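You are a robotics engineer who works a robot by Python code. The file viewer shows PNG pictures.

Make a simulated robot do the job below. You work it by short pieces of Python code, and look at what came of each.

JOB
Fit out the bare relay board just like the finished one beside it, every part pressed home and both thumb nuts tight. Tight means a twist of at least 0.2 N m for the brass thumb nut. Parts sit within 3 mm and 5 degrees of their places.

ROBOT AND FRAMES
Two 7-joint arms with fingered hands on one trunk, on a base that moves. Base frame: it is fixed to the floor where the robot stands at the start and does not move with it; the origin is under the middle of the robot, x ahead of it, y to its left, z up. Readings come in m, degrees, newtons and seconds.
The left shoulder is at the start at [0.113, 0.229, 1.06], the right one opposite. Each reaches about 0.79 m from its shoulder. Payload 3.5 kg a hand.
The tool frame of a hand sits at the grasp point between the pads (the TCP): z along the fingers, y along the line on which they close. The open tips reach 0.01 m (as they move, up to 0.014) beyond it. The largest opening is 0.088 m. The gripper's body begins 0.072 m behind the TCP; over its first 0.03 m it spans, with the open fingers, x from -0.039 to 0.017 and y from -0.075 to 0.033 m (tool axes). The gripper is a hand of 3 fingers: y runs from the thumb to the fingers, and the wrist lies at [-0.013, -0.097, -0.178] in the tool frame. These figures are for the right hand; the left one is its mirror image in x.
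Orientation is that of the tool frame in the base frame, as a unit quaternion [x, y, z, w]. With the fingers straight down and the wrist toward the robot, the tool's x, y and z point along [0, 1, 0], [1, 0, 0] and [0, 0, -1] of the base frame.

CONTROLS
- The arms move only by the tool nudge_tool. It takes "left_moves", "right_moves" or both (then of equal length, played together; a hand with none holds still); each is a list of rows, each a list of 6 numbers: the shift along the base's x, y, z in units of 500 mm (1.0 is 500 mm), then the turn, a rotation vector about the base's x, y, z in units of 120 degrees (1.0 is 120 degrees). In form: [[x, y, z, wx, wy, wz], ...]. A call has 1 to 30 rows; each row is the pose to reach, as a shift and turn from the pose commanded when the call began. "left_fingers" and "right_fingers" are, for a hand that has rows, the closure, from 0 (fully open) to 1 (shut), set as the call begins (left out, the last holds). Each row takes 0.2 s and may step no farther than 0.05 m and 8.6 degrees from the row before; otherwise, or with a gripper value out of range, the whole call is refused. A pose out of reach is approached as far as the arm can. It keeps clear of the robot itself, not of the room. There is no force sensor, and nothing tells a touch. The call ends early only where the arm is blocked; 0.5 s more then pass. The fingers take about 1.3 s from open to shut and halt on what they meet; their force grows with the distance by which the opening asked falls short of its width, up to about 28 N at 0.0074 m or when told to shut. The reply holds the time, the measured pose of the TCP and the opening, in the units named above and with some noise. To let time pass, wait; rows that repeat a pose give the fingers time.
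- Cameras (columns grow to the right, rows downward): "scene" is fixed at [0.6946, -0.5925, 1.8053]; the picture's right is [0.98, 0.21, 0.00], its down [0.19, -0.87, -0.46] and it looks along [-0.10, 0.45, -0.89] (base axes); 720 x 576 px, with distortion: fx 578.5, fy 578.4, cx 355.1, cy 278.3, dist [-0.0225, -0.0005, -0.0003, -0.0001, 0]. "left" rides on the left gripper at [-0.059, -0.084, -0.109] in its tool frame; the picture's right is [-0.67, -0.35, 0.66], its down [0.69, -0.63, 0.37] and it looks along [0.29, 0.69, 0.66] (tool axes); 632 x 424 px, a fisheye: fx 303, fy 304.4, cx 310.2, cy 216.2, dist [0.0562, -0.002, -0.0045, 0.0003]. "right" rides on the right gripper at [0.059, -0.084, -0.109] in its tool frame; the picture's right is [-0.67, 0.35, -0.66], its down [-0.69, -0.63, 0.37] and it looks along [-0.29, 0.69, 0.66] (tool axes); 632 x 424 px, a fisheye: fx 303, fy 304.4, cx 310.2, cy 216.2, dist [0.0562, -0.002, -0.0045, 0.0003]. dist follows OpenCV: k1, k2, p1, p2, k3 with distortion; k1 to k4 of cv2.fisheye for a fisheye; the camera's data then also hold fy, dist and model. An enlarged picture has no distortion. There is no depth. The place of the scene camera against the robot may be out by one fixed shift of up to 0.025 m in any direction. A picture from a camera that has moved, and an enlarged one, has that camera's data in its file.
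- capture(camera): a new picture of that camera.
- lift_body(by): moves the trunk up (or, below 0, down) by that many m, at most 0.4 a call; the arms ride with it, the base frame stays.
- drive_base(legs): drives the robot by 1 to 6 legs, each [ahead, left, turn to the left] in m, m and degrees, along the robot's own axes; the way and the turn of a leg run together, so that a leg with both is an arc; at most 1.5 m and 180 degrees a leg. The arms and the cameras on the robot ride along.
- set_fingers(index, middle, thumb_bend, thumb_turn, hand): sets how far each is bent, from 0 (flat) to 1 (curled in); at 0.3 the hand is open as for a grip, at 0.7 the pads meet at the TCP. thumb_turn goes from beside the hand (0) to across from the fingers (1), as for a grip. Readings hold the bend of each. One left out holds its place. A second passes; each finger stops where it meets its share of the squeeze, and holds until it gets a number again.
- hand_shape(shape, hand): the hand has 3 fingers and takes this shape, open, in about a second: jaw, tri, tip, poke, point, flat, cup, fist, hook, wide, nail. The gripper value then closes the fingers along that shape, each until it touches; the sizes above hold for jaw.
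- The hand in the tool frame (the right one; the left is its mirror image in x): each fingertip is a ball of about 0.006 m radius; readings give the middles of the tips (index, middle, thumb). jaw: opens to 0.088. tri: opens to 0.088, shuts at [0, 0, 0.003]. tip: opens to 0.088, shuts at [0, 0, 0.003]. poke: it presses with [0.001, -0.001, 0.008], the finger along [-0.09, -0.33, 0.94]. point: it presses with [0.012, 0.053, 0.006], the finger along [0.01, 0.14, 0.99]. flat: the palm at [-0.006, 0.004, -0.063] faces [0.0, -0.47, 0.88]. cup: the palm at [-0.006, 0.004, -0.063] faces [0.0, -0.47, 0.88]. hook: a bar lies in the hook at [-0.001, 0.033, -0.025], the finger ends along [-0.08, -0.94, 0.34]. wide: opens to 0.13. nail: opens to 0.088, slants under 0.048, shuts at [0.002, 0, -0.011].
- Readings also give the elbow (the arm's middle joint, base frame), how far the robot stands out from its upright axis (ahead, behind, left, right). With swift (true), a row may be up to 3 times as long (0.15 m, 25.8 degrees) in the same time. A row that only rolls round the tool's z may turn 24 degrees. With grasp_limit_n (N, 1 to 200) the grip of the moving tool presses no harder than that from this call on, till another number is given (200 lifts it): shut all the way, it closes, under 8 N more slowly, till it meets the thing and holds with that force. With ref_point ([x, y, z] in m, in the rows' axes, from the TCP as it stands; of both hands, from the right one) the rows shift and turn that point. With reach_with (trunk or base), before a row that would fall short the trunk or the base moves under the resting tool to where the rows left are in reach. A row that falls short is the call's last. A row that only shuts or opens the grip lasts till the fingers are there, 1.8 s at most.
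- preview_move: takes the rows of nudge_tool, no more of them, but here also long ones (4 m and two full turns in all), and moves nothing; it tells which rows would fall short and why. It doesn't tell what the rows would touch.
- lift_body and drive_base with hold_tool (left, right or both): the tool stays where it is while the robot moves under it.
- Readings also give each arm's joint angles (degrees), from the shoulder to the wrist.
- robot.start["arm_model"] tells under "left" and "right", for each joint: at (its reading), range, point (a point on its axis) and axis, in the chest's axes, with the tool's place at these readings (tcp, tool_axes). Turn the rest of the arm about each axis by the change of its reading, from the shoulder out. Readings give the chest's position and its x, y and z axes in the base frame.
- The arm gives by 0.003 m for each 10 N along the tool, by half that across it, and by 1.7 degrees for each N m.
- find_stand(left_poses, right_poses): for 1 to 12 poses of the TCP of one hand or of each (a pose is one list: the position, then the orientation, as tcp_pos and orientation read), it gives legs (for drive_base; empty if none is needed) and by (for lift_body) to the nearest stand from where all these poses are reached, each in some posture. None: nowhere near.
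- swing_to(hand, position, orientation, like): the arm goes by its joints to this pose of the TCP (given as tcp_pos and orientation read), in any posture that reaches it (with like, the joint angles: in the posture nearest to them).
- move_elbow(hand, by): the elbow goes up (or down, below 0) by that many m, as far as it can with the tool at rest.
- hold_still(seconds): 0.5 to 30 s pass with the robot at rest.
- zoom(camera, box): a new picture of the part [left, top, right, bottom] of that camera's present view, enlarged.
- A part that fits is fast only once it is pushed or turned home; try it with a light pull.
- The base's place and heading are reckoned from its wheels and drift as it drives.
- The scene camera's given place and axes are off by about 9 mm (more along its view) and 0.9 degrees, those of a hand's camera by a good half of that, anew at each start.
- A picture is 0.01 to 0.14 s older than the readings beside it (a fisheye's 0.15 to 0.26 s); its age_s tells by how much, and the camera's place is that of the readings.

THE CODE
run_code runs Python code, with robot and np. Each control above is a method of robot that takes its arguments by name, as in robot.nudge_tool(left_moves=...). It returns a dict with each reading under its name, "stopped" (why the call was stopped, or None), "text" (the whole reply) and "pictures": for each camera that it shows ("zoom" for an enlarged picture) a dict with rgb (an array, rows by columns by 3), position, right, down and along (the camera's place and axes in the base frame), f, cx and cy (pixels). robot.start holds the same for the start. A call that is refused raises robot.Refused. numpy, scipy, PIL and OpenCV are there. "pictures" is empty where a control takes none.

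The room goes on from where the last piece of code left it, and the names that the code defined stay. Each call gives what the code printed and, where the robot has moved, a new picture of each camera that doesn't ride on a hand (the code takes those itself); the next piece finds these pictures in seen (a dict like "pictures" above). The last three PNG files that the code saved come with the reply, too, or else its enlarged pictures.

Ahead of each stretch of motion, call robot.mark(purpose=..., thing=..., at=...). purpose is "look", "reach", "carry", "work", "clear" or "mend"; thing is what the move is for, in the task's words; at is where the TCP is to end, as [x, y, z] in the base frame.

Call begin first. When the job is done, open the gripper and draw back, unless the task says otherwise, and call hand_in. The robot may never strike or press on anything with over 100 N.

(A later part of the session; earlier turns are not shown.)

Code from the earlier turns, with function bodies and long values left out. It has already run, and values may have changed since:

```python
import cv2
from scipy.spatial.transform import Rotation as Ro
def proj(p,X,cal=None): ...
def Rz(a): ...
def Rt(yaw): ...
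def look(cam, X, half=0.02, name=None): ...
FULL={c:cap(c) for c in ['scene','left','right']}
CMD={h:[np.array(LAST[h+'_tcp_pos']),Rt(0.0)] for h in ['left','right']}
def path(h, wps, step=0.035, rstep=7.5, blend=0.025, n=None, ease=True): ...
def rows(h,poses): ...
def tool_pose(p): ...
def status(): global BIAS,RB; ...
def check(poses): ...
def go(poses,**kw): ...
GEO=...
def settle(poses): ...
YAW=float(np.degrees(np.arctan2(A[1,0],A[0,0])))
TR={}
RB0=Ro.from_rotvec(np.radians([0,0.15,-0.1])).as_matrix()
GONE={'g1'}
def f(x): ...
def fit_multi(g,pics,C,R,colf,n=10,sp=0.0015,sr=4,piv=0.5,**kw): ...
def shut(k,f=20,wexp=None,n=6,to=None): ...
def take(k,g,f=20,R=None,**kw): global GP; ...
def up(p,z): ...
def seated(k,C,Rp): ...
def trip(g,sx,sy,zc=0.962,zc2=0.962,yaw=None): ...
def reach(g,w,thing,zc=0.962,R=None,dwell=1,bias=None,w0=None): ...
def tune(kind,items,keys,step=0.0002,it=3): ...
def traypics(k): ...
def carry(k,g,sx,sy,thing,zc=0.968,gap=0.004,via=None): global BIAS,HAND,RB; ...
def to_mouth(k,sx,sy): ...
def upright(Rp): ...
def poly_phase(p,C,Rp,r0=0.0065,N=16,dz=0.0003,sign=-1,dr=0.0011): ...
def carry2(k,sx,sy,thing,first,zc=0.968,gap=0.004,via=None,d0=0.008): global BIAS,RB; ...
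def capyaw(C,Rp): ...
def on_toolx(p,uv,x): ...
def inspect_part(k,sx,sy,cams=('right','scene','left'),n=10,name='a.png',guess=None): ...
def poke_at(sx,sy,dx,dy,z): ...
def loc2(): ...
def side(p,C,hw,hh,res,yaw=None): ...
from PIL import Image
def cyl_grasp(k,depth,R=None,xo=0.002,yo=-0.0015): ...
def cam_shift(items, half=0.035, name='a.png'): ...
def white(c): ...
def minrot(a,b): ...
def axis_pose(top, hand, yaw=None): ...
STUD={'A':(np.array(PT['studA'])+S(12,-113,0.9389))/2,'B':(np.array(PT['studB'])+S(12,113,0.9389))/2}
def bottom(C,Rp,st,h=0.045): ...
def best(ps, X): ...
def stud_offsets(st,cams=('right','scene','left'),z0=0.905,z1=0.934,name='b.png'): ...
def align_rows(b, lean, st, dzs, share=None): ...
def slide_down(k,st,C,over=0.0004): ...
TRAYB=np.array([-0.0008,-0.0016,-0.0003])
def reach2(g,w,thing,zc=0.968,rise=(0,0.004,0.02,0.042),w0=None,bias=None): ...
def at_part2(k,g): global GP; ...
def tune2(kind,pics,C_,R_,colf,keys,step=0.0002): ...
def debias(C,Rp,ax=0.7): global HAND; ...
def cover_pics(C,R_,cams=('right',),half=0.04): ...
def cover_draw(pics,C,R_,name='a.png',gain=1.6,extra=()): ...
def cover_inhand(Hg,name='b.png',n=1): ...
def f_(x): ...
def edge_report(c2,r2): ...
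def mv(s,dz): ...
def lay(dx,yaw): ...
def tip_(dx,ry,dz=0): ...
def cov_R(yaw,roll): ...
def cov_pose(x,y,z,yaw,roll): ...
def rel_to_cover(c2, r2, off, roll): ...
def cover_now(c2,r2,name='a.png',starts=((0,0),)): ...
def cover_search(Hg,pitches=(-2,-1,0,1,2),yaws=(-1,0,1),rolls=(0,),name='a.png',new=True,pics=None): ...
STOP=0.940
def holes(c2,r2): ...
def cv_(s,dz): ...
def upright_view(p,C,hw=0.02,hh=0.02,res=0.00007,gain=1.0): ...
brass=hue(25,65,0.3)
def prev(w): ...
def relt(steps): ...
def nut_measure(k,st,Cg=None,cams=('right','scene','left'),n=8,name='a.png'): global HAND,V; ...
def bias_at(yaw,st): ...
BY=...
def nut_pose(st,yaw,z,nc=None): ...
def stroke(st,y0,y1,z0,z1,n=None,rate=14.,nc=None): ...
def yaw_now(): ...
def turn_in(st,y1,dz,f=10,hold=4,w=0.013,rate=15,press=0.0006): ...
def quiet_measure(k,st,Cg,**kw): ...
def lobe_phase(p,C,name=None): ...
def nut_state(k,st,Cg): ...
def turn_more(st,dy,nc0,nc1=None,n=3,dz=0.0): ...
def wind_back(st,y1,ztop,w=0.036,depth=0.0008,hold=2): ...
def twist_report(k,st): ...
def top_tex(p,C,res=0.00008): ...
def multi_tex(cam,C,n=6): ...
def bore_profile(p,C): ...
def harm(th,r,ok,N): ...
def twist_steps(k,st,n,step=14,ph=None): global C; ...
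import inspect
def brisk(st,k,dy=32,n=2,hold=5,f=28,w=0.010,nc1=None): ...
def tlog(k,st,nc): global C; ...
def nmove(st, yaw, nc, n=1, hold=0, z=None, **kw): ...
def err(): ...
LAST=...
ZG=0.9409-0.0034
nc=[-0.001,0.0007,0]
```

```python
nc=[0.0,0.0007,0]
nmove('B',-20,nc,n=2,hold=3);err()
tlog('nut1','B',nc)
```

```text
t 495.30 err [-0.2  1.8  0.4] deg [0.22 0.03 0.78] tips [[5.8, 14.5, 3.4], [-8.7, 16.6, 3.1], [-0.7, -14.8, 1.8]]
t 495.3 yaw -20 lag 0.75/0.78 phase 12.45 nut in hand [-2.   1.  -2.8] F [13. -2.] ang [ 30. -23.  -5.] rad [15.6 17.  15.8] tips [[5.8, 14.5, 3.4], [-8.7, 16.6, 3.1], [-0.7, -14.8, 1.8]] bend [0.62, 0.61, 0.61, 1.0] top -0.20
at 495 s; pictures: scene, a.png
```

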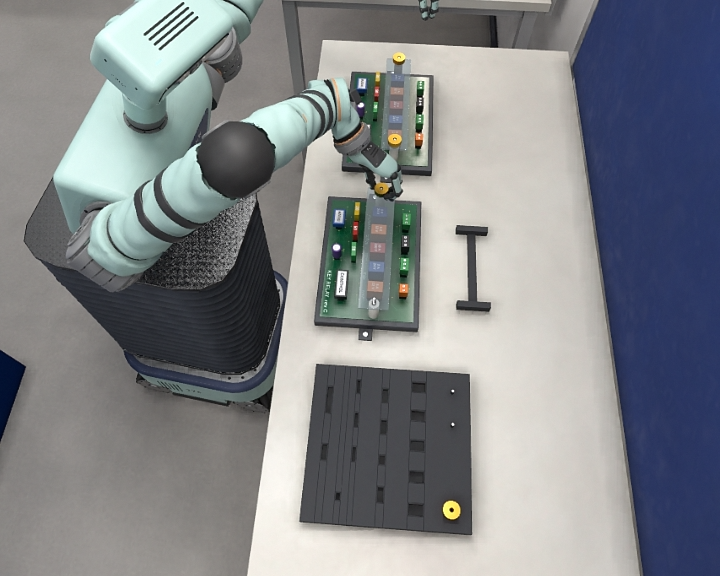

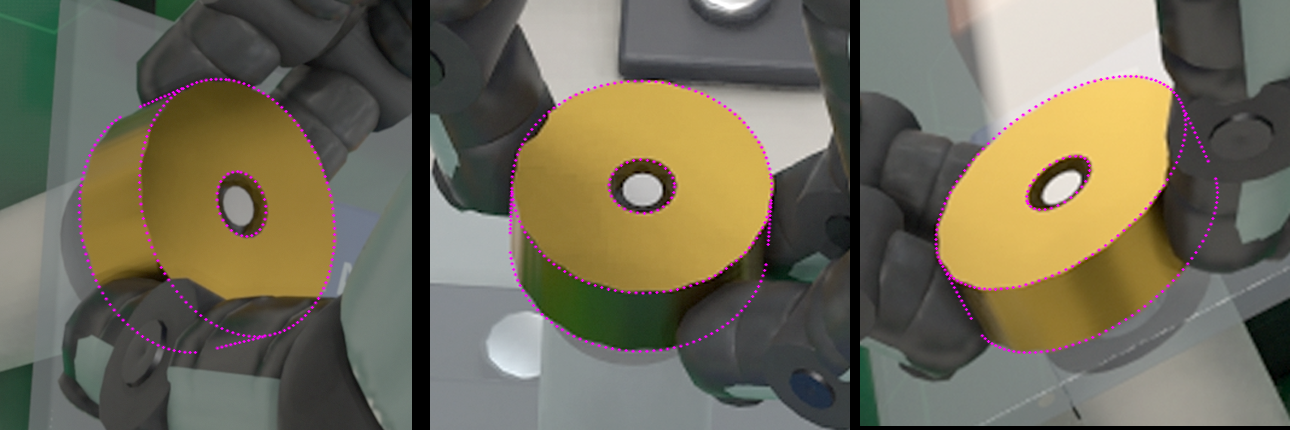

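```python
robot.mark(purpose='clear',thing='brass thumb nut',at=[float(v) for v in CMD['right'][0]])
go([tuple(CMD['right'])]*5,w=0.040,quiet=True);err()
tlog('nut1','B',nc)
print(TR['nut2'],TRAYB if 'TRAYB' in globals() else None,GONE)
```

```text
t 497.50 err [0.5 0.9 0.5] deg [ 0.19  0.28 -0.05] tips [[4.5, 25.2, 3.1], [-8.8, 25.9, 3.5], [0.3, -26.0, 2.2]]
t 497.5 yaw -20 lag 0.14/-0.05 phase 12.93 nut in hand [-0.1  1.5 -3.1] F [ 0. -5.] ang [ 11. -20.  -1.] rad [24.1 25.9 27.5] tips [[4.5, 25.2, 3.1], [-8.8, 25.9, 3.5], [0.3, -26.0, 2.2]] bend [0.52, 0.52, 0.51, 1.0] top -0.12
(array([ 0.8258, -0.4695,  0.8879]), array([[ 0.9918, -0.128 ,  0.    ],
       [ 0.128 ,  0.9918,  0.    ],
       [ 0.    ,  0.    ,  1.    ]])) [-0.0008 -0.0016 -0.0003] {'cap', 'nut1', 'rr', 'or', 'rb2', 'f30', 'f20', 'radio', 'ro1', 'ro2', 'ctl', 'sp2', 'g1', 'rb1', 'sp1', 'f50', 'g2', 'bk'}
at 498 s; pictures: scene, a.png
```

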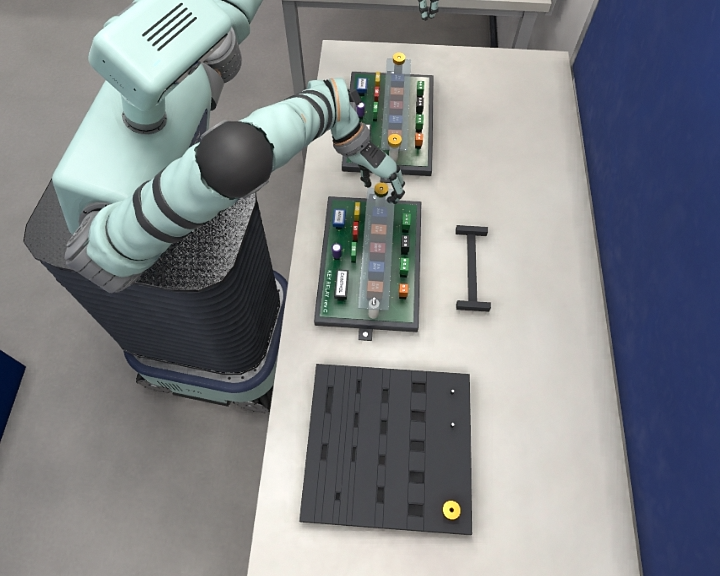

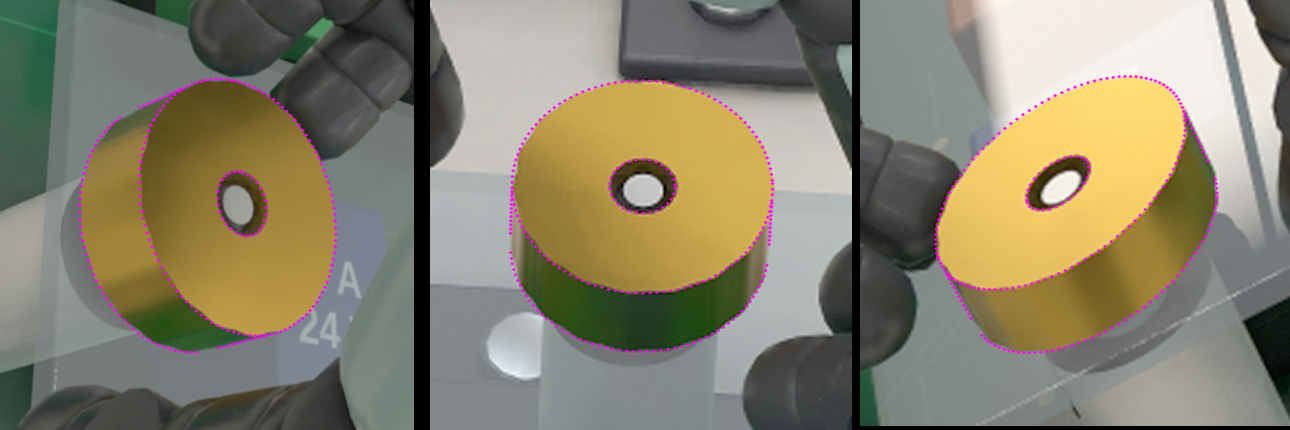

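```python
k='nut2'
g=cyl_grasp(k,0.0015,R=Rt(YAW),xo=0.0017,yo=-0.0005);TB=np.array([-0.8,-1.4,-0.5])*1e-3
pre=g+[0,0,0.020]-TB;print(g,pre)
p0=CMD['right'][0]
robot.mark(purpose='clear',thing='brass thumb nut',at=[float(v) for v in p0+[0,0,0.04]])
ps=path('right',[(p0+[0,0,0.048],None if False else CMD['right'][1]),(np.array([0.74,-0.26,0.99]),CMD['right'][1]),(pre+[0,0,0.045],CMD['right'][1]),(pre,RB0.T@Rt(YAW))],step=0.038)
print(len(ps),[np.round(p[0],3).tolist() for p in ps])
print(check(settle(ps)))
```

```text
[ 0.8251 -0.4679  0.8864] [ 0.8259 -0.4665  0.9069]
22 [[0.622, 0.053, 0.954], [0.623, 0.051, 0.973], [0.629, 0.035, 0.986], [0.638, 0.011, 0.986], [0.648, -0.015, 0.987], [0.659, -0.044, 0.987], [0.67, -0.074, 0.987], [0.682, -0.106, 0.988], [0.695, -0.14, 0.988], [0.708, -0.174, 0.989], [0.721, -0.209, 0.989], [0.734, -0.244, 0.99], [0.748, -0.278, 0.987], [0.761, -0.311, 0.981], [0.774, -0.342, 0.975], [0.787, -0.372, 0.969], [0.798, -0.4, 0.964], [0.809, -0.425, 0.96], [0.818, -0.448, 0.955], [0.825, -0.464, 0.942], [0.826, -0.466, 0.923], [0.826, -0.466, 0.907]]
every row is in reach
at 498 s; pictures: scene
```

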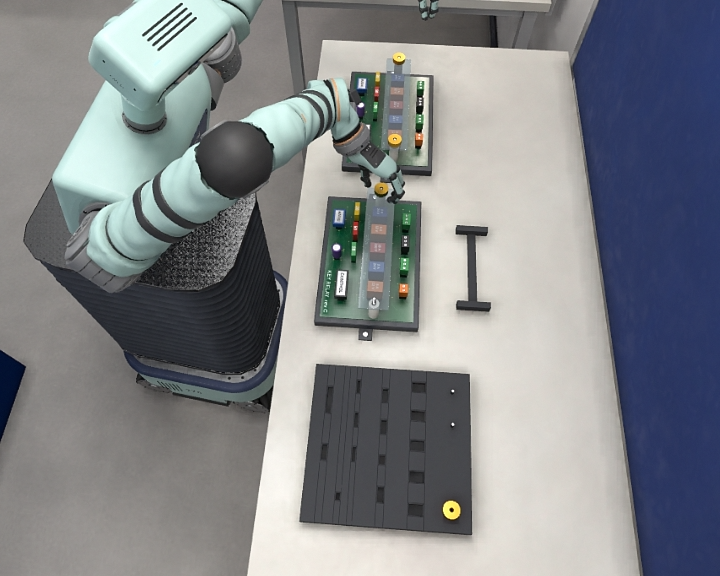

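```python
robot.mark(purpose='reach',thing='second brass thumb nut',at=[float(v) for v in g])
ps2=ps[:-2]+[(pre+[0,0,0.020],ps[-1][1]),(pre+[0,0,0.009],ps[-1][1]),(pre+[0,0,0.003],ps[-1][1]),ps[-1]]
go(settle(ps2)+[ps[-1]],w=0.042)
R,t=status()
d=cam_shift(['nut2'],half=0.028)
print('tool true',t+d,'bias',np.round((t+d-CMD['right'][0])*1e3,2))
```

```text
t 503.6 tcp [0.8262, -0.4659, 0.9072] meas-cmd mm [0.3 0.6 0.3] deg [ 0.24  0.25 -0.07] w 0.0415 tips [[0.0053, 0.0271, 0.0024], [-0.0092, 0.0264, 0.0033], [-0.0003, -0.0271, 0.0028]]
tool [ 0.8243 -0.4662  0.9076] bias mm [-1.6   0.26  0.73] deg [ 0.29  0.35 -0.24] (read)
n [148] med 0.065 camera shift mm [ 0.47 -3.   -0.45]
tool true [ 0.8248 -0.4692  0.9072] bias [-1.12 -2.74  0.29]
at 504 s; pictures: scene, a.png
```

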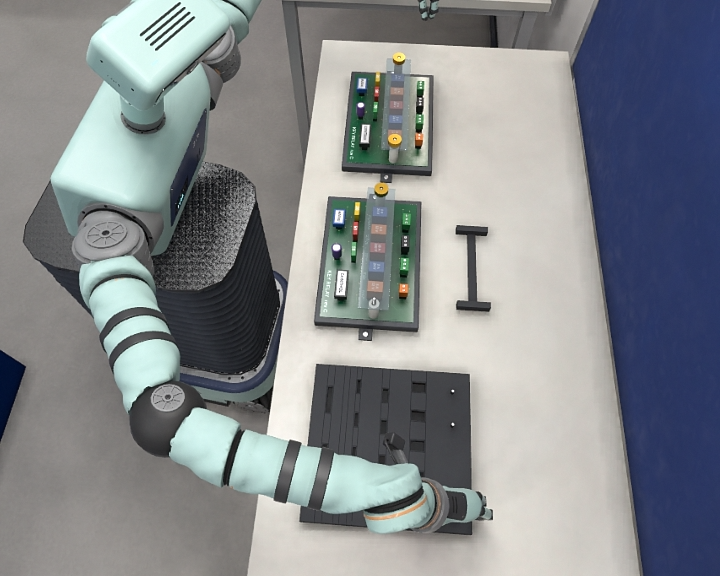

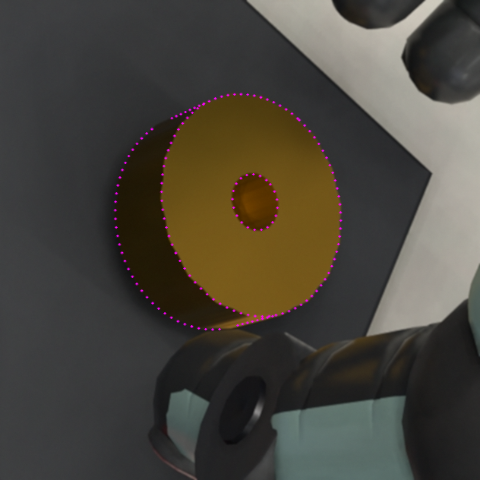

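```python
dv=g-(t+d);print(np.round(dv*1e3,2))
c0,Rc=CMD['right'][0].copy(),CMD['right'][1].copy()
ps=[(c0+np.array([dv[0]*min(1,2.5*s),dv[1]*min(1,2.5*s),dv[2]*s]),Rc) for s in (0.2,0.48,0.75,0.93,1.0)]
go(settle(ps))
R,t=status();d=cam_shift(['nut2'],half=0.028);print('nut in hand',np.round(R.T@(TR['nut2'][0]-(t+d))*1e3,2))
```

```text
[  0.32   1.34 -20.79]
t 505.1 tcp [0.8253, -0.4649, 0.8858] meas-cmd mm [-0.9  0.2 -0.3] deg [ 0.31  0.33 -0.07] w 0.0415 tips [[0.0053, 0.0271, 0.0024], [-0.0092, 0.0264, 0.0033], [-0.0003, -0.0271, 0.0028]]
tool [ 0.8245 -0.4662  0.8872] bias mm [-1.72 -1.02  1.1 ] deg [ 0.21  0.28 -0.16] (read)
n [150] med 0.06 camera shift mm [ 0.34 -0.48 -0.85]
nut in hand [-2.96  0.59 -1.55]
at 505 s; pictures: scene, a.png
```

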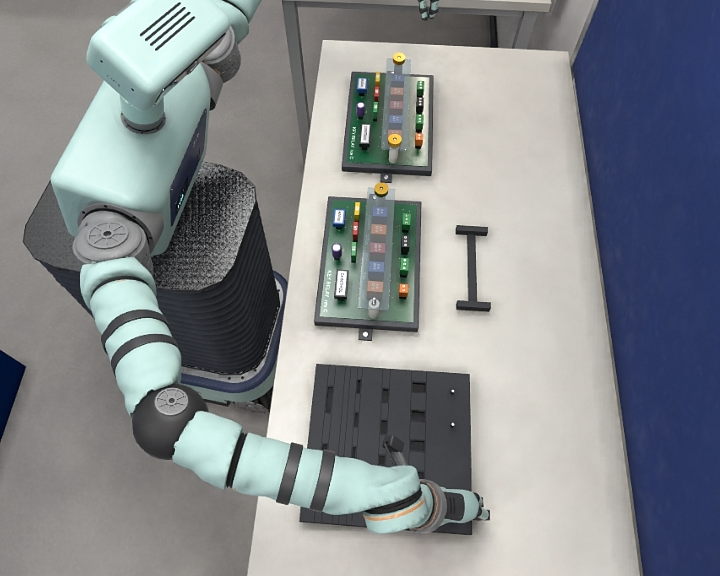

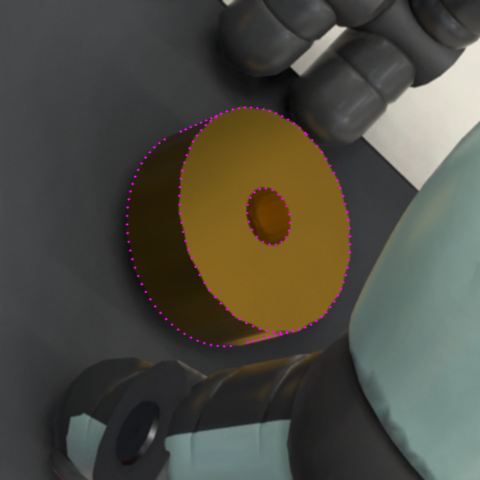

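```python
c1=CMD['right'][0]+Rt(YAW)@np.array([-0.0011,0,0])
go([(c1,Rc)]*7,w=0.013,grasp_limit_n=10)
R,t=status();d=cam_shift(['nut2'],half=0.028);h=R.T@(TR['nut2'][0]-(t+d));print('nut in hand',np.round(h*1e3,2))
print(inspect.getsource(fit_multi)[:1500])
```

```text
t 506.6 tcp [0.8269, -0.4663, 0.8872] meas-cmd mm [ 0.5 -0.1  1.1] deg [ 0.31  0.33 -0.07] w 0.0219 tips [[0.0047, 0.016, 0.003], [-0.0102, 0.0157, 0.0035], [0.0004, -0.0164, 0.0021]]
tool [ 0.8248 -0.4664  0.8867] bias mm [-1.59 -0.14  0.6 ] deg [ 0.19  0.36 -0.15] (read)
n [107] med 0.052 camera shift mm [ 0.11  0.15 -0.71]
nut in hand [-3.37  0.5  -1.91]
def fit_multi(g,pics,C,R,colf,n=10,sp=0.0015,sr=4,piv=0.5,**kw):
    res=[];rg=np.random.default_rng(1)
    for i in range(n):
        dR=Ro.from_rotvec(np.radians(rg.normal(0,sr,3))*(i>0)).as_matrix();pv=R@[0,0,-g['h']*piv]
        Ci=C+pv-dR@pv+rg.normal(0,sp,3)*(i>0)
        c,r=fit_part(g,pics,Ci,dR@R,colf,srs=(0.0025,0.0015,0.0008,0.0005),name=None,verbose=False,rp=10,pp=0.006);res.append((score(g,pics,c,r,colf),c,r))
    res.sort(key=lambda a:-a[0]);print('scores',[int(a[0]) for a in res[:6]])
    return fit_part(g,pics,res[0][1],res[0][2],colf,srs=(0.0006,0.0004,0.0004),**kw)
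at 507 s; pictures: scene, a.png
```

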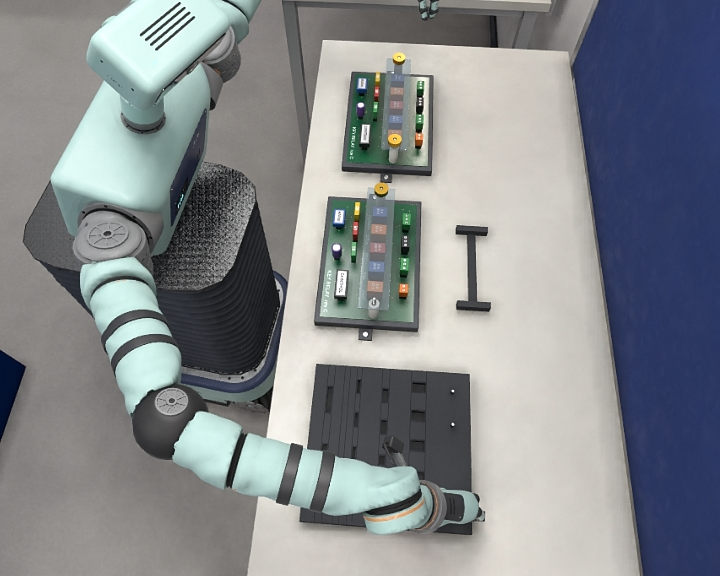

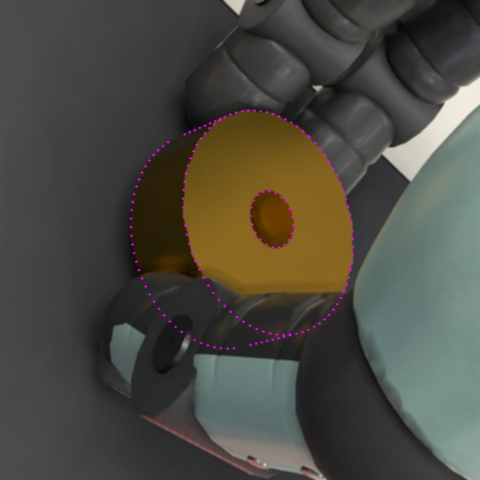

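```python
HAND=(Rt(YAW).T@Rz(YAW),h);GONE.add('nut2')
pA,RA=axis_pose(up(STUD['A'],STOP+0.020),HAND,100);tgt=(pA-bias_at(100,'A'),RB0.T@RA);print(tgt[0])
p0=CMD['right'][0]
ps=path('right',[(p0+[0,0,0.05],RA),(np.array([0.74,-0.32,0.98]),RA),(tgt[0]+[0,0,0.022],RA),(tgt[0],tgt[1])],step=0.03,rstep=7)
# keep the first centimetres straight up without a turn, and end slowly
n=len(ps);rv=Ro.from_matrix(tgt[1]@CMD['right'][1].T).as_rotvec();u=np.clip((np.arange(1,n+1)-1)/(n-3),0,1);u=0.6*u+0.4*(0.5-0.5*np.cos(np.pi*u))
ps=[(p[0],Ro.from_rotvec(rv*x).as_matrix()@CMD['right'][1]) for p,x in zip(ps,u)]
ps=[(p0+[0,0,0.005],CMD['right'][1])]+ps[:-1]+[(tgt[0]+[0,0,0.004],tgt[1]),tgt]
print(len(ps),[np.round(p[0],3).tolist() for p in ps],np.diff(u).max()*93)
print(robot.preview_move(right_moves=rows('right',settle(ps)))['text'][:600])
```

```text
[ 0.6495 -0.1732  0.9583]
20 [[0.826, -0.466, 0.891], [0.826, -0.466, 0.899], [0.826, -0.466, 0.915], [0.823, -0.46, 0.932], [0.813, -0.444, 0.943], [0.802, -0.424, 0.949], [0.789, -0.403, 0.955], [0.775, -0.38, 0.962], [0.761, -0.356, 0.969], [0.747, -0.332, 0.976], [0.732, -0.307, 0.98], [0.717, -0.283, 0.98], [0.703, -0.259, 0.98], [0.689, -0.237, 0.98], [0.677, -0.217, 0.98], [0.665, -0.199, 0.98], [0.655, -0.183, 0.98], [0.65, -0.173, 0.971], [0.65, -0.173, 0.962], [0.65, -0.173, 0.958]] 7.608458833556714
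every row is in reach
right fingertips at the last pose, as now bent (base frame): [[0.641, -0.159, 0.955], [0.656, -0.155, 0.955], [0.652, -0.189, 0.956]]
at 507 s; pictures: scene
```

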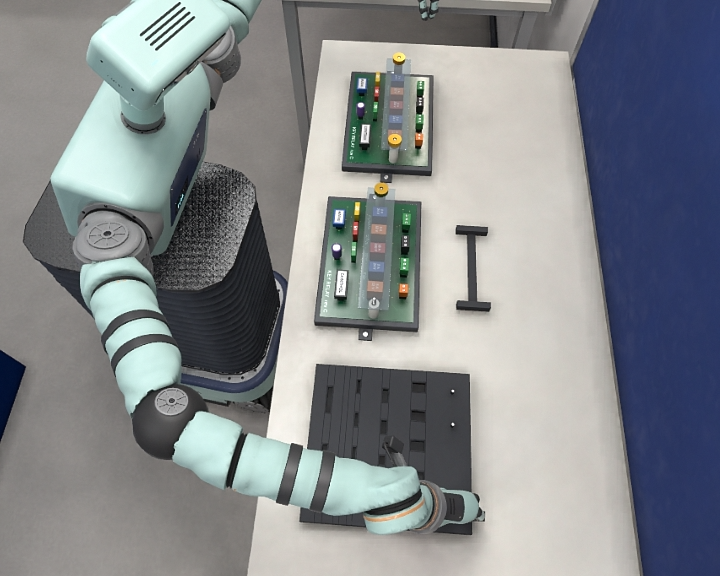

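```python
robot.mark(purpose='carry',thing='second brass thumb nut',at=[float(v) for v in tgt[0]-[0,0,0.015]])
go(settle(ps)+[ps[-1]])
print(LAST['right_joint angles'],LAST["right joints allow a turn about the tool's z of"])
C,Rp,b_,ln=nut_measure('nut2','A')
```

```text
t 512.0 tcp [0.6489, -0.172, 0.9563] meas-cmd mm [-0.6  1.2 -2. ] deg [0.12 0.05 0.34] w 0.0207 tips [[0.0047, 0.016, 0.003], [-0.0086, 0.0169, 0.0046], [-0.0005, -0.017, 0.0023]]
[107.7, 76.3, -78.0, 97.3, 160.5, -84.5, -35.8] [190.0, -10.0]
right 13 marks, corr mm [-2.61  2.15  0.08] deg [0.03 0.1  0.04] err 0.2 out 0 age 0.221
tool [ 0.6472 -0.1717  0.9582] bias mm [-2.33  1.47 -0.1 ] deg [ 0.04 -0.03  0.21] (seen)
left 20 marks, corr mm [-1.01 -0.07  1.1 ] deg [-0.01 -0.   -0.14] err 0.1 out 0 age 0.163
scores [99, 98, 97, 96, 95, 95]
fit [ 0.6516 -0.1704  0.9595] rot [-0.46  3.08 -7.35] n [89, 0, 19] med 0.051
nut bottom from stud top [-0.02  1.21  4.54] lean [3.1  0.26] to go 18.62 in hand [-4.55  0.47 -1.32]
at 512 s; pictures: scene, a.png
```

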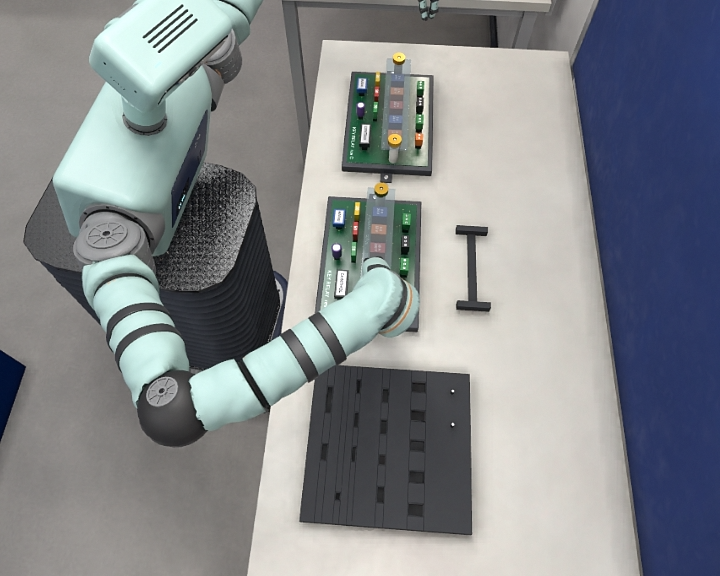

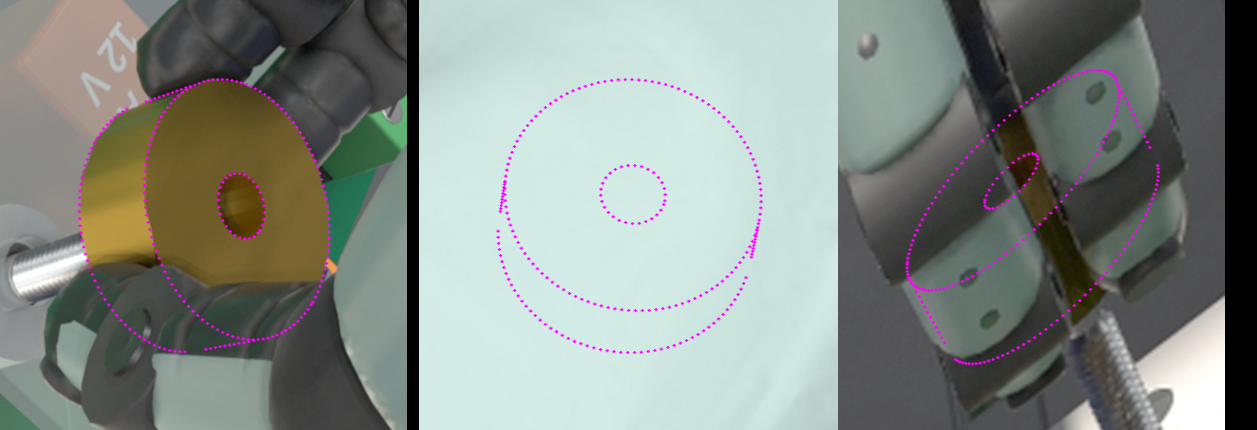

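```python
R,t=tool_pose(FULL['right'])
for i,half in enumerate((0.020,0.026,0.032)):
    v=look('right',C-[0,0,0.005],half)
    C2,Rp2=fit_multi(GEO['nut'],[v],C,Rz(YAW),brass,n=6,sr=2,sp=0.001,name='b.png' if i==0 else None)
    b=C2-Rp2[:,2]*0.015;a=Rz(-YAW)@Rp2[:,2]
    print('bottom',np.round(Rz(-YAW)@(b-up(STUD['A'],STOP))*1000,2),'lean',np.round(np.degrees(a[:2]),2),'in hand',np.round(R.T@(C2-t)*1e3,2))
def overlay(p,pts_list,size=640):
    im=np.ascontiguousarray(np.asarray(p['rgb']).astype(np.uint8))
    for pts,col in pts_list:
        for u in proj(p,pts): cv2.circle(im,(int(u[0]*16),int(u[1]*16)),12,col,-1,cv2.LINE_AA,4)
    return cv2.resize(im,(size,int(size*im.shape[0]/im.shape[1])))
th=np.radians(np.arange(0,360,12));ring=lambda c,r,R_=np.eye(3):c+np.stack([r*np.cos(th),r*np.sin(th),0*th],1)@R_.T
ims=[]
for cam in ('right','left'):
    p=look(cam,up(STUD['A'],0.940),0.022)
    ims.append(cv2.resize(overlay(p,[(ring(up(STUD['A'],STOP),0.003),(255,0,0)),(ring(up(STUD['A'],0.9259),0.003),(255,0,0)),(ring(C-Rp[:,2]*0.010,0.013,Rp),(255,0,255))]),(640,640)))
Image.fromarray(np.hstack(ims)).save('a.png');print(GEO['nut'])
```

```text
scores [86, 85, 85, 85, 85, 84]
fit [ 0.6517 -0.1703  0.9593] rot [-0.44  3.01  0.74] n [91] med 0.051
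bottom [0.11 1.3  4.37] lean [3.   0.46] in hand [-4.66  0.6  -1.15]
scores [84, 83, 83, 83, 83, 82]
fit [ 0.6517 -0.1702  0.9593] rot [-0.4   3.03  0.68] n [89] med 0.051
bottom [0.13 1.36 4.29] lean [3.02 0.41] in hand [-4.69  0.65 -1.07]
scores [85, 85, 84, 83, 83, 83]
fit [ 0.6516 -0.1704  0.9595] rot [-0.54  2.79  0.92] n [91] med 0.047
bottom [0.12 1.19 4.49] lean [2.78 0.57] in hand [-4.61  0.52 -1.28]
{'r': 0.0131, 'h': 0.01, 'circ': [(0, 0, 0.0033)], 'mz': -0.0001, 'ph': 0.005, 'rim': True, 'bev': 0.0, 'home': np.float64(0.05400000000000005)}
at 512 s; pictures: b.png, a.png
```

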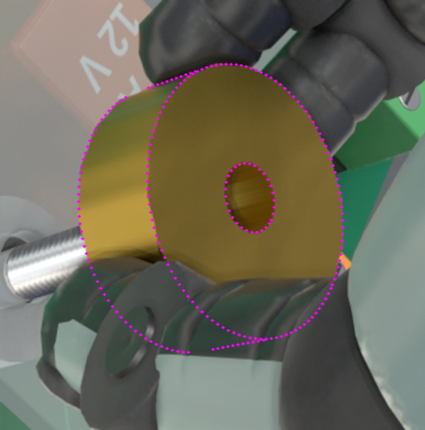

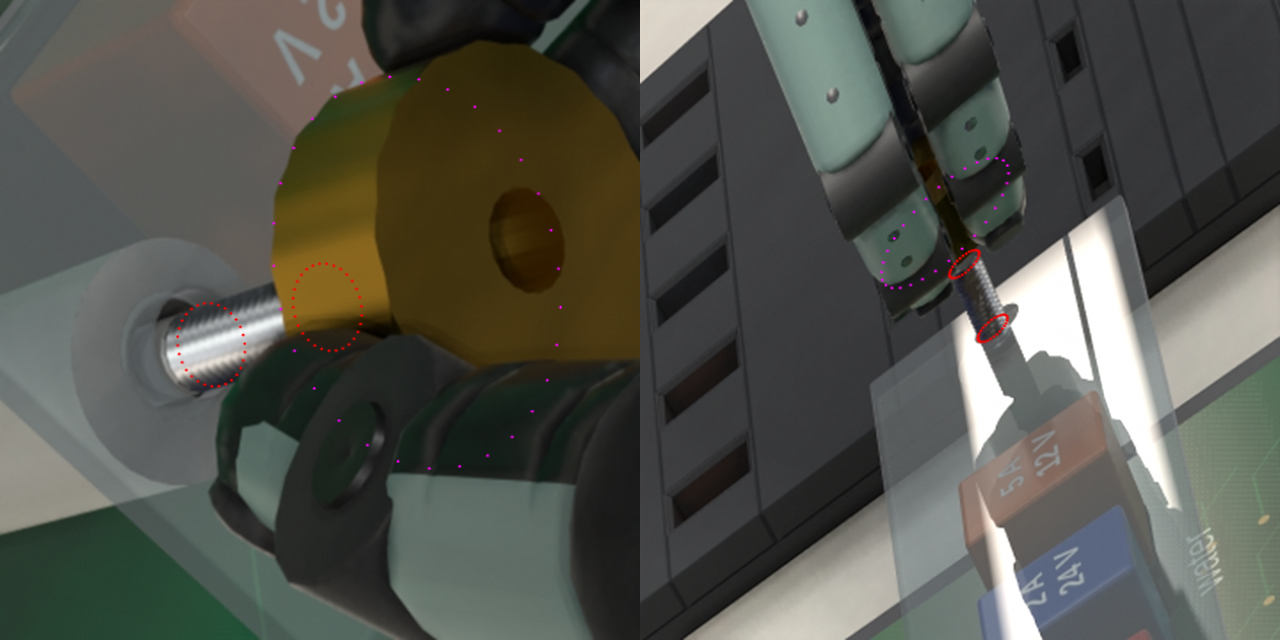

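```python
def correct(C,Rp,top,n=2,hold=3):
    # turn the hand about the nut so that the nut stands upright with its top's middle at top
    dR=minrot(Rp[:,2],np.array([0,0,1.]));R,t=tool_pose(FULL['right']);t2=np.array(top)+dR@(t-C);c0,R0_=CMD['right'][0].copy(),CMD['right'][1].copy()
    rv=Ro.from_matrix(dR).as_rotvec()
    ps=[(c0+(t2-t)*s,Ro.from_rotvec(rv*s).as_matrix()@R0_) for s in np.arange(1,n+1)/n]
    return go(ps+[ps[-1]]*hold)
Cm=np.array([0.65165,-0.17033,0.9594]);am=Rz(YAW)@np.array([np.radians(2.95),np.radians(0.43),1]);am/=np.linalg.norm(am)
Cm=up(STUD['A'],STOP)+Rz(YAW)@np.array([0.09,1.26,4.42])*1e-3+am*0.015
correct(Cm,minrot(np.array([0,0,1.]),am),up(STUD['A'],STOP+0.0165))
C,Rp,b_,ln=nut_measure('nut2','A',cams=('right',))
```

```text
t 513.1 tcp [0.6495, -0.1734, 0.9546] meas-cmd mm [ 0.6  1.2 -0.5] deg [-0.1   0.32 -0.12] w 0.0207 tips [[0.0047, 0.016, 0.003], [-0.0086, 0.0169, 0.0046], [-0.0005, -0.017, 0.0023]]
right 15 marks, corr mm [-2.39  1.36 -0.09] deg [ 0.02  0.02 -0.02] err 0.2 out 0 age 0.218
tool [ 0.6472 -0.1742  0.9553] bias mm [-1.68  0.39  0.2 ] deg [-0.27  0.32 -0.24] (seen)
left 20 marks, corr mm [-1.03  0.22  0.77] deg [-0.05 -0.01 -0.11] err 0.14 out 0 age 0.195
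scores [83, 82, 82, 82, 82, 81]
fit [ 0.6517 -0.1728  0.9566] rot [-0.14  0.56 -0.19] n [89] med 0.052
nut bottom from stud top [ 0.48 -1.11  1.63] lean [0.56 0.14] to go 15.73 in hand [-4.72  0.66 -1.05]
at 513 s; pictures: scene, a.png
```

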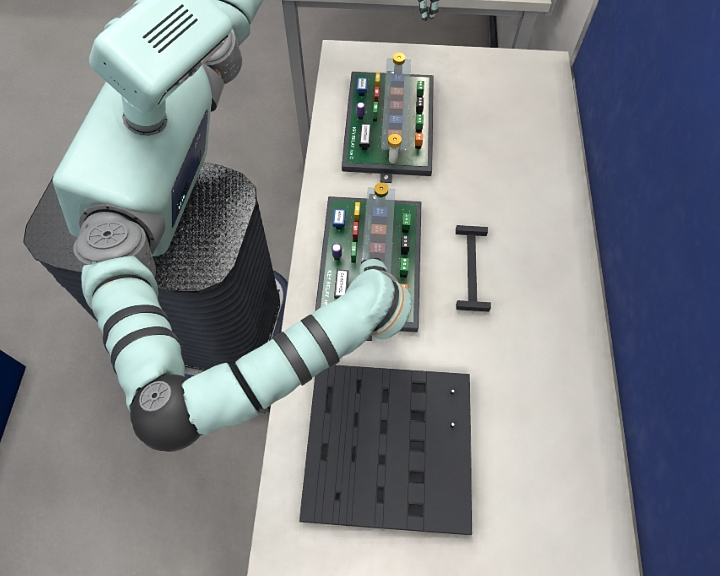

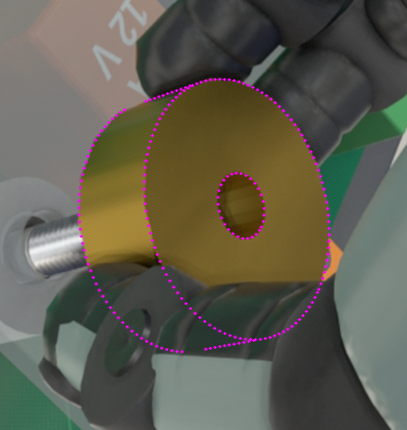

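```python
e=b_-up(STUD['A'],STOP);dv=np.array([-0.7*e[0],-0.7*e[1],0.0006-e[2]])
c0,Rc=CMD['right'][0].copy(),CMD['right'][1].copy()
go([(c0+dv,Rc)]*4)
C,Rp,b_,ln=nut_measure('nut2','A',cams=('right',))
```

```text
t 514.0 tcp [0.6472, -0.1727, 0.9539] meas-cmd mm [-1.3  1.2 -0.2] deg [-0.1   0.32 -0.12] w 0.0208 tips [[0.0047, 0.016, 0.003], [-0.0096, 0.0162, 0.0022], [0.0011, -0.0156, 0.0026]]
right 13 marks, corr mm [-3.41  1.42 -0.2 ] deg [-0.08  0.02  0.02] err 0.19 out 0 age 0.216
tool [ 0.6458 -0.1739  0.9542] bias mm [-2.62 -0.03  0.08] deg [-0.24  0.3  -0.24] (seen)
left 20 marks, corr mm [-1.07  0.08  0.91] deg [-0.04 -0.01 -0.13] err 0.14 out 0 age 0.193
scores [79, 77, 77, 77, 76, 75]
fit [ 0.6496 -0.1732  0.9558] rot [ 0.29 -1.39  1.79] n [82] med 0.053
nut bottom from stud top [-1.18 -1.11  0.85] lean [-1.38 -0.32] to go 14.94 in hand [-3.87  0.1  -1.46]
at 514 s; pictures: scene, a.png
```

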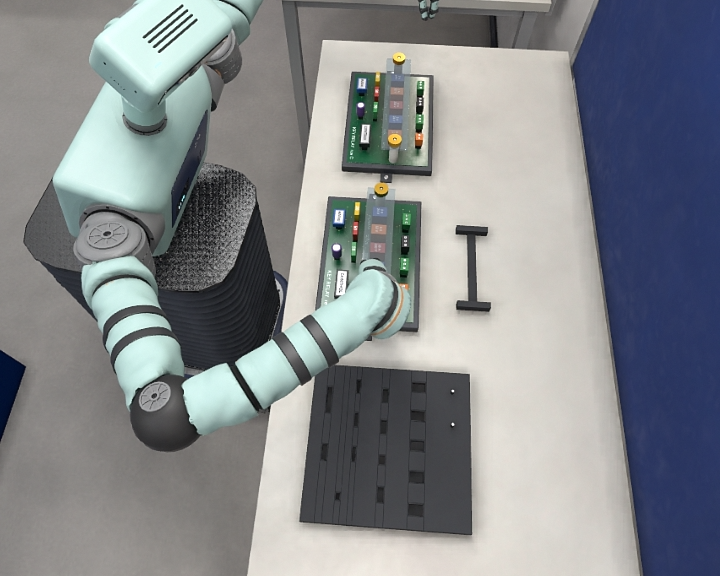

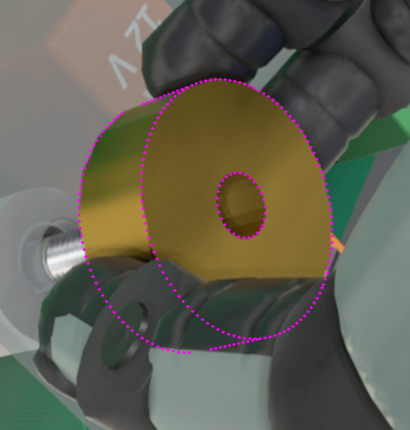

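```python
ims=[]
for cam,half in (('left',0.010),('right',0.020)):
    p=look(cam,up(STUD['A'],0.940),half)
    ims.append(cv2.resize(overlay(p,[(ring(up(STUD['A'],STOP),0.003),(255,0,0)),(ring(up(STUD['A'],0.9259),0.003),(255,0,0)),(ring(C-Rp[:,2]*0.015,0.0033,Rp),(0,255,0)),(ring(C-Rp[:,2]*0.015,0.006,Rp),(0,255,255))]),(640,640)))
Image.fromarray(np.hstack(ims)).save('a.png')
for i in range(2):
    C,Rp,b_,ln=quiet_measure('nut2','A',C,cams=('right',),name=None)
```

```text
] bias mm [-2.61 -0.13  0.24] deg [-0.26  0.31 -0.25] (seen)
   nut bottom from stud top [-1.27 -1.3   1.13] lean [-1.27 -0.3 ] to go 15.22 in hand [-3.81  0.01 -1.58]
   ] bias mm [-2.62 -0.13  0.27] deg [-0.27  0.31 -0.25] (seen)
   nut bottom from stud top [-1.28 -1.34  1.2 ] lean [-1.3 -0.3] to go 15.3 in hand [-3.81 -0.02 -1.63]
at 514 s; pictures: a.png
```

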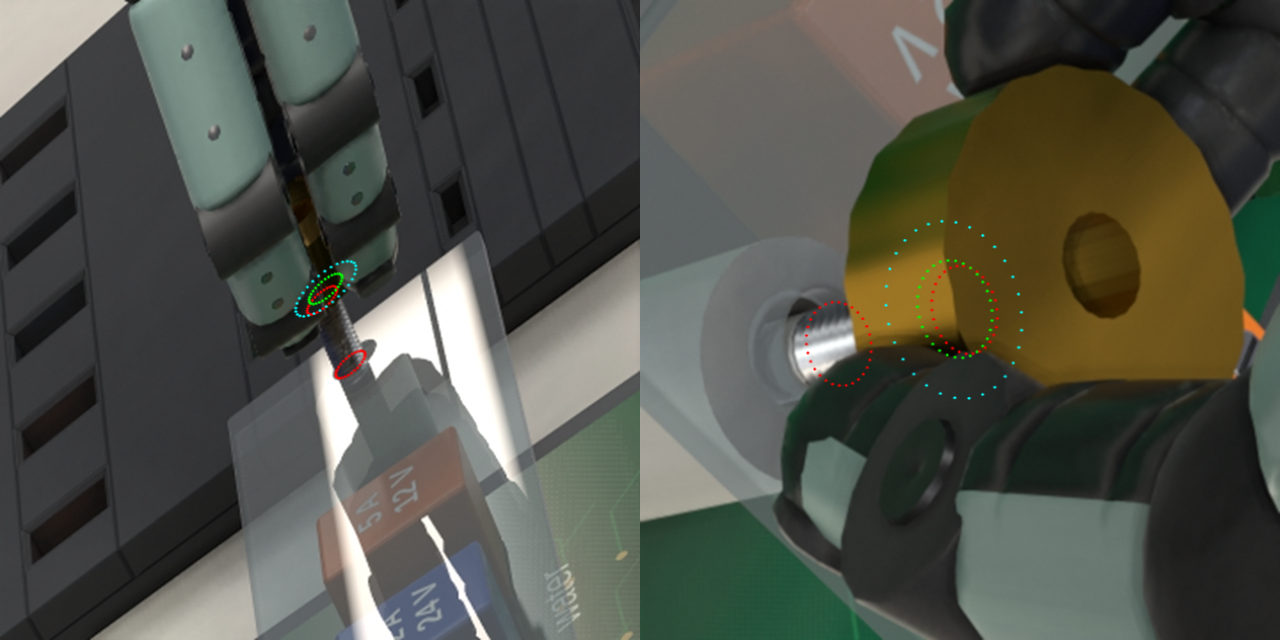

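```python
am=Rz(YAW)@np.array([np.radians(-1.1),np.radians(-0.3),1]);am/=np.linalg.norm(am)
Cm=up(STUD['A'],STOP)+Rz(YAW)@np.array([-0.75,-0.9,0.8])*1e-3+am*0.015
correct(Cm,minrot(np.array([0,0,1.]),am),up(STUD['A'],STOP+0.0158),n=1,hold=3)
C,Rp,b_,ln=quiet_measure('nut2','A',C,cams=('right',))
```

```text
t 515.3 tcp [0.649, -0.1724, 0.954] meas-cmd mm [-0.3  0.4 -0.2] deg [ 0.03  0.16 -0.12] w 0.0217 tips [[0.0047, 0.016, 0.003], [-0.0096, 0.0162, 0.0022], [-0.0003, -0.0165, 0.0021]]
   ] bias mm [-2.19  0.02 -0.01] deg [-0.03  0.18 -0.24] (seen)
   nut bottom from stud top [0.54 0.36 0.35] lean [-0.08 -0.49] to go 14.45 in hand [-4.47  0.53 -1.01]
at 515 s; pictures: scene, a.png
```

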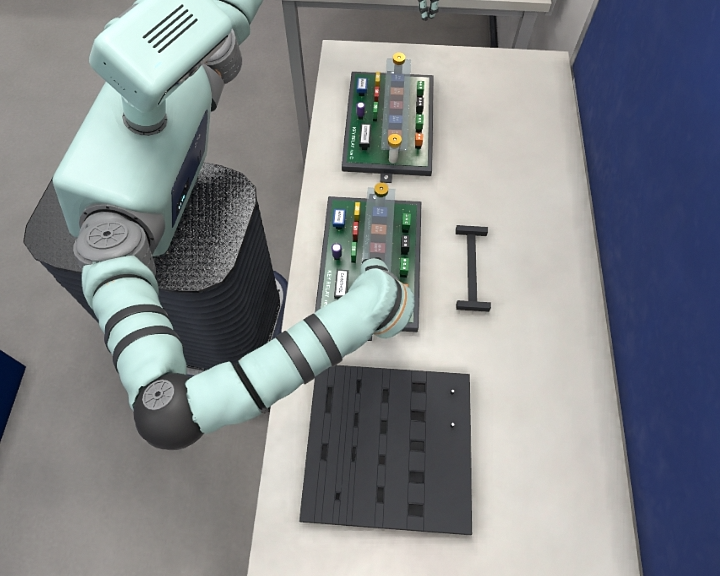

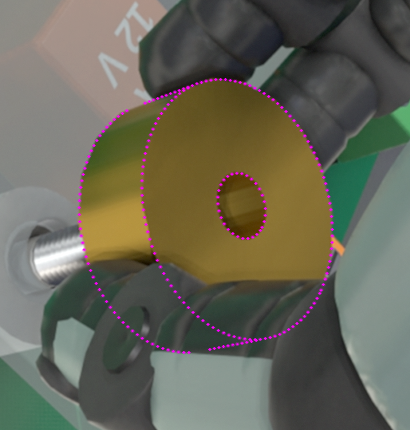

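```python
c0,Rc=CMD['right'][0].copy(),CMD['right'][1].copy();dxy=Rz(YAW)@np.array([-0.0003,-0.0002,0])
go([(c0+dxy+[0,0,-0.001],Rc),(c0+dxy+[0,0,-0.0022],Rc)]+[(c0+dxy+[0,0,-0.0035],Rc)]*4)
C,Rp,b_,ln=quiet_measure('nut2','A',C-[0,0,0.0025],cams=('right',))
```

```text
t 516.6 tcp [0.6489, -0.1729, 0.9504] meas-cmd mm [-0.2  0.1 -0.3] deg [ 0.03  0.16 -0.12] w 0.0191 tips [[0.0046, 0.0149, 0.0028], [-0.0089, 0.0166, 0.0031], [-0.0008, -0.0147, 0.0022]]
   ] bias mm [-2.64  0.16 -0.02] deg [-0.04  0.18 -0.23] (seen)
   nut bottom from stud top [ 0.83  0.51 -3.11] lean [-3.19  1.35] to go 10.96 in hand [-4.7   1.15 -1.02]
at 517 s; pictures: scene, a.png
```

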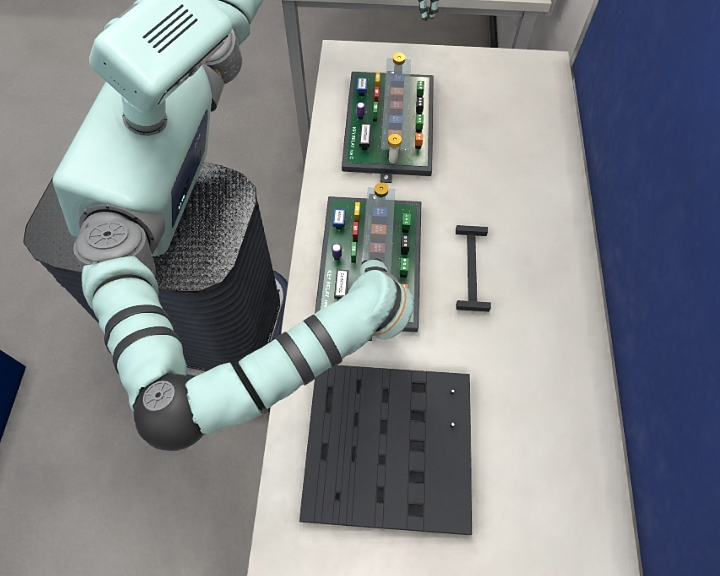

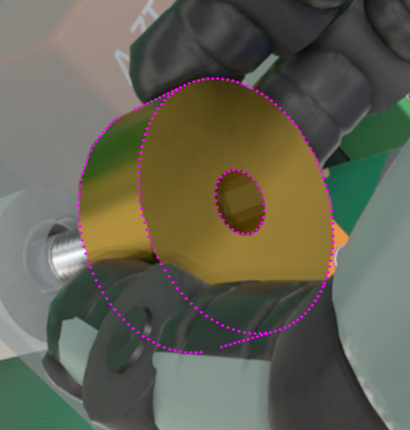

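```python
c0,Rc=CMD['right'][0].copy(),CMD['right'][1].copy();dxy=Rz(YAW)@np.array([0.0002,-0.0004,0])
go([(c0+dxy*0.6+[0,0,-0.0018],Rc),(c0+dxy+[0,0,-0.0038],Rc)]+[(c0+dxy+[0,0,-0.0055],Rc)]*4)
C,Rp,b_,ln=quiet_measure('nut2','A',C-[0,0,0.005],cams=('right',))
```

```text
t 517.9 tcp [0.6483, -0.1733, 0.9449] meas-cmd mm [-1.   0.1 -0.3] deg [ 0.03  0.16 -0.12] w 0.0191 tips [[0.0044, 0.0154, 0.0032], [-0.0089, 0.0176, 0.0023], [-0.0008, -0.0147, 0.0022]]
   ] bias mm [-2.49  0.44  0.09] deg [-0.04  0.2  -0.24] (seen)
   nut bottom from stud top [ 0.7   0.23 -8.55] lean [-0.59  1.39] to go 5.55 in hand [-4.85  1.02 -1.  ]
at 518 s; pictures: scene, a.png
```

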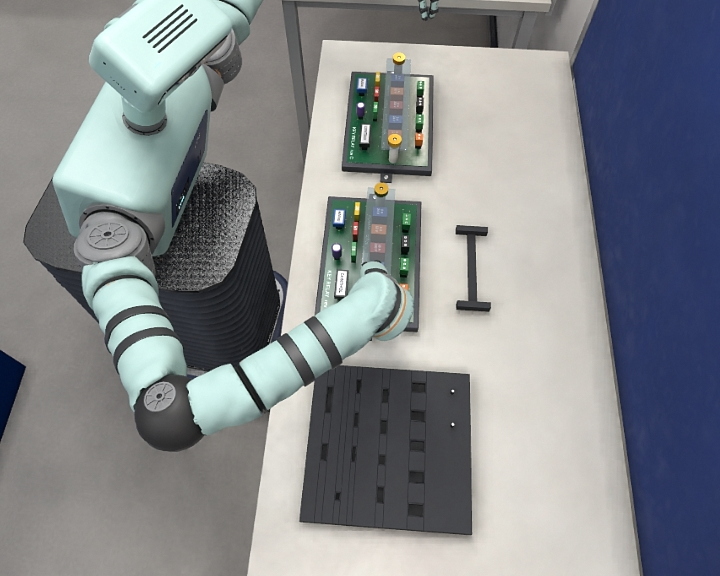

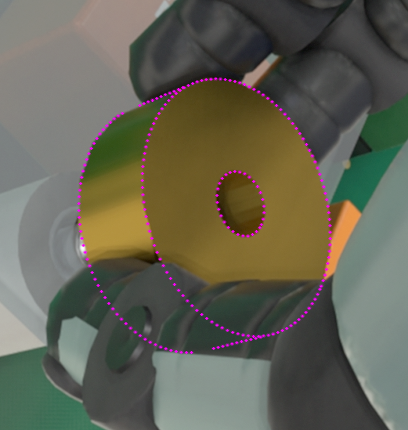

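```python
BY['A']=([-60,7,100],np.array([[-1.5,-0.2,-0.1],[-1.8,-0.2,0.],[-2.2,0.3,0.0]]))
nc=np.array([-0.0043,0.0006,0]);c0,Rc=CMD['right'][0].copy(),CMD['right'][1].copy()
p1=nut_pose('A',100,0.9426,nc);print(np.round((p1[0]-c0)*1e3,2),np.degrees(Ro.from_matrix(p1[1]@Rc.T).as_rotvec()))
rv=Ro.from_matrix(p1[1]@Rc.T).as_rotvec()
ps=[(c0+(p1[0]-c0)*s,Ro.from_rotvec(rv*s).as_matrix()@Rc) for s in (0.5,1.0)]+[p1]
n=14;s_=np.arange(1,n+1)/n;s_=0.7*s_+0.3*(0.5-0.5*np.cos(np.pi*s_))
ps+=[nut_pose('A',100-155*x,0.9426-0.0004*x,nc+(np.array([-0.0032,0.0005,0])-nc)*x) for x in s_]
robot.mark(purpose='work',thing='second brass thumb nut',at=[float(v) for v in ps[-1][0]])
print(check(settle(ps)))
go(settle(ps)+[ps[-1]])
print(LAST['right_joint angles'],LAST["right joints allow a turn about the tool's z of"])
C,Rp,b_,ln=quiet_measure('nut2','A',up(STUD['A'],0.9447))
```

```text
[-0.31 -0.02 -2.61] [-0.365   1.8157 -0.0036]
every row is in reach
t 522.0 tcp [0.6555, -0.1681, 0.9425] meas-cmd mm [0.7 1.3 0.2] deg [-0.04 -0.1  -0.08] w 0.0189 tips [[0.0063, 0.0139, 0.0028], [-0.0089, 0.0176, 0.0023], [-0.0001, -0.0156, 0.0016]]
[144.2, 56.0, -116.3, 114.8, 125.1, -104.2, 165.5] [40.0, -170.0]
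   ] bias mm [-0.98  0.17  0.61] deg [-0.04 -0.06 -0.12] (seen)
   nut bottom from stud top [ -0.03  -0.26 -10.32] lean [-0.06  0.17] to go 3.78 in hand [-3.99  0.67 -1.79]
at 522 s; pictures: scene, a.png
```

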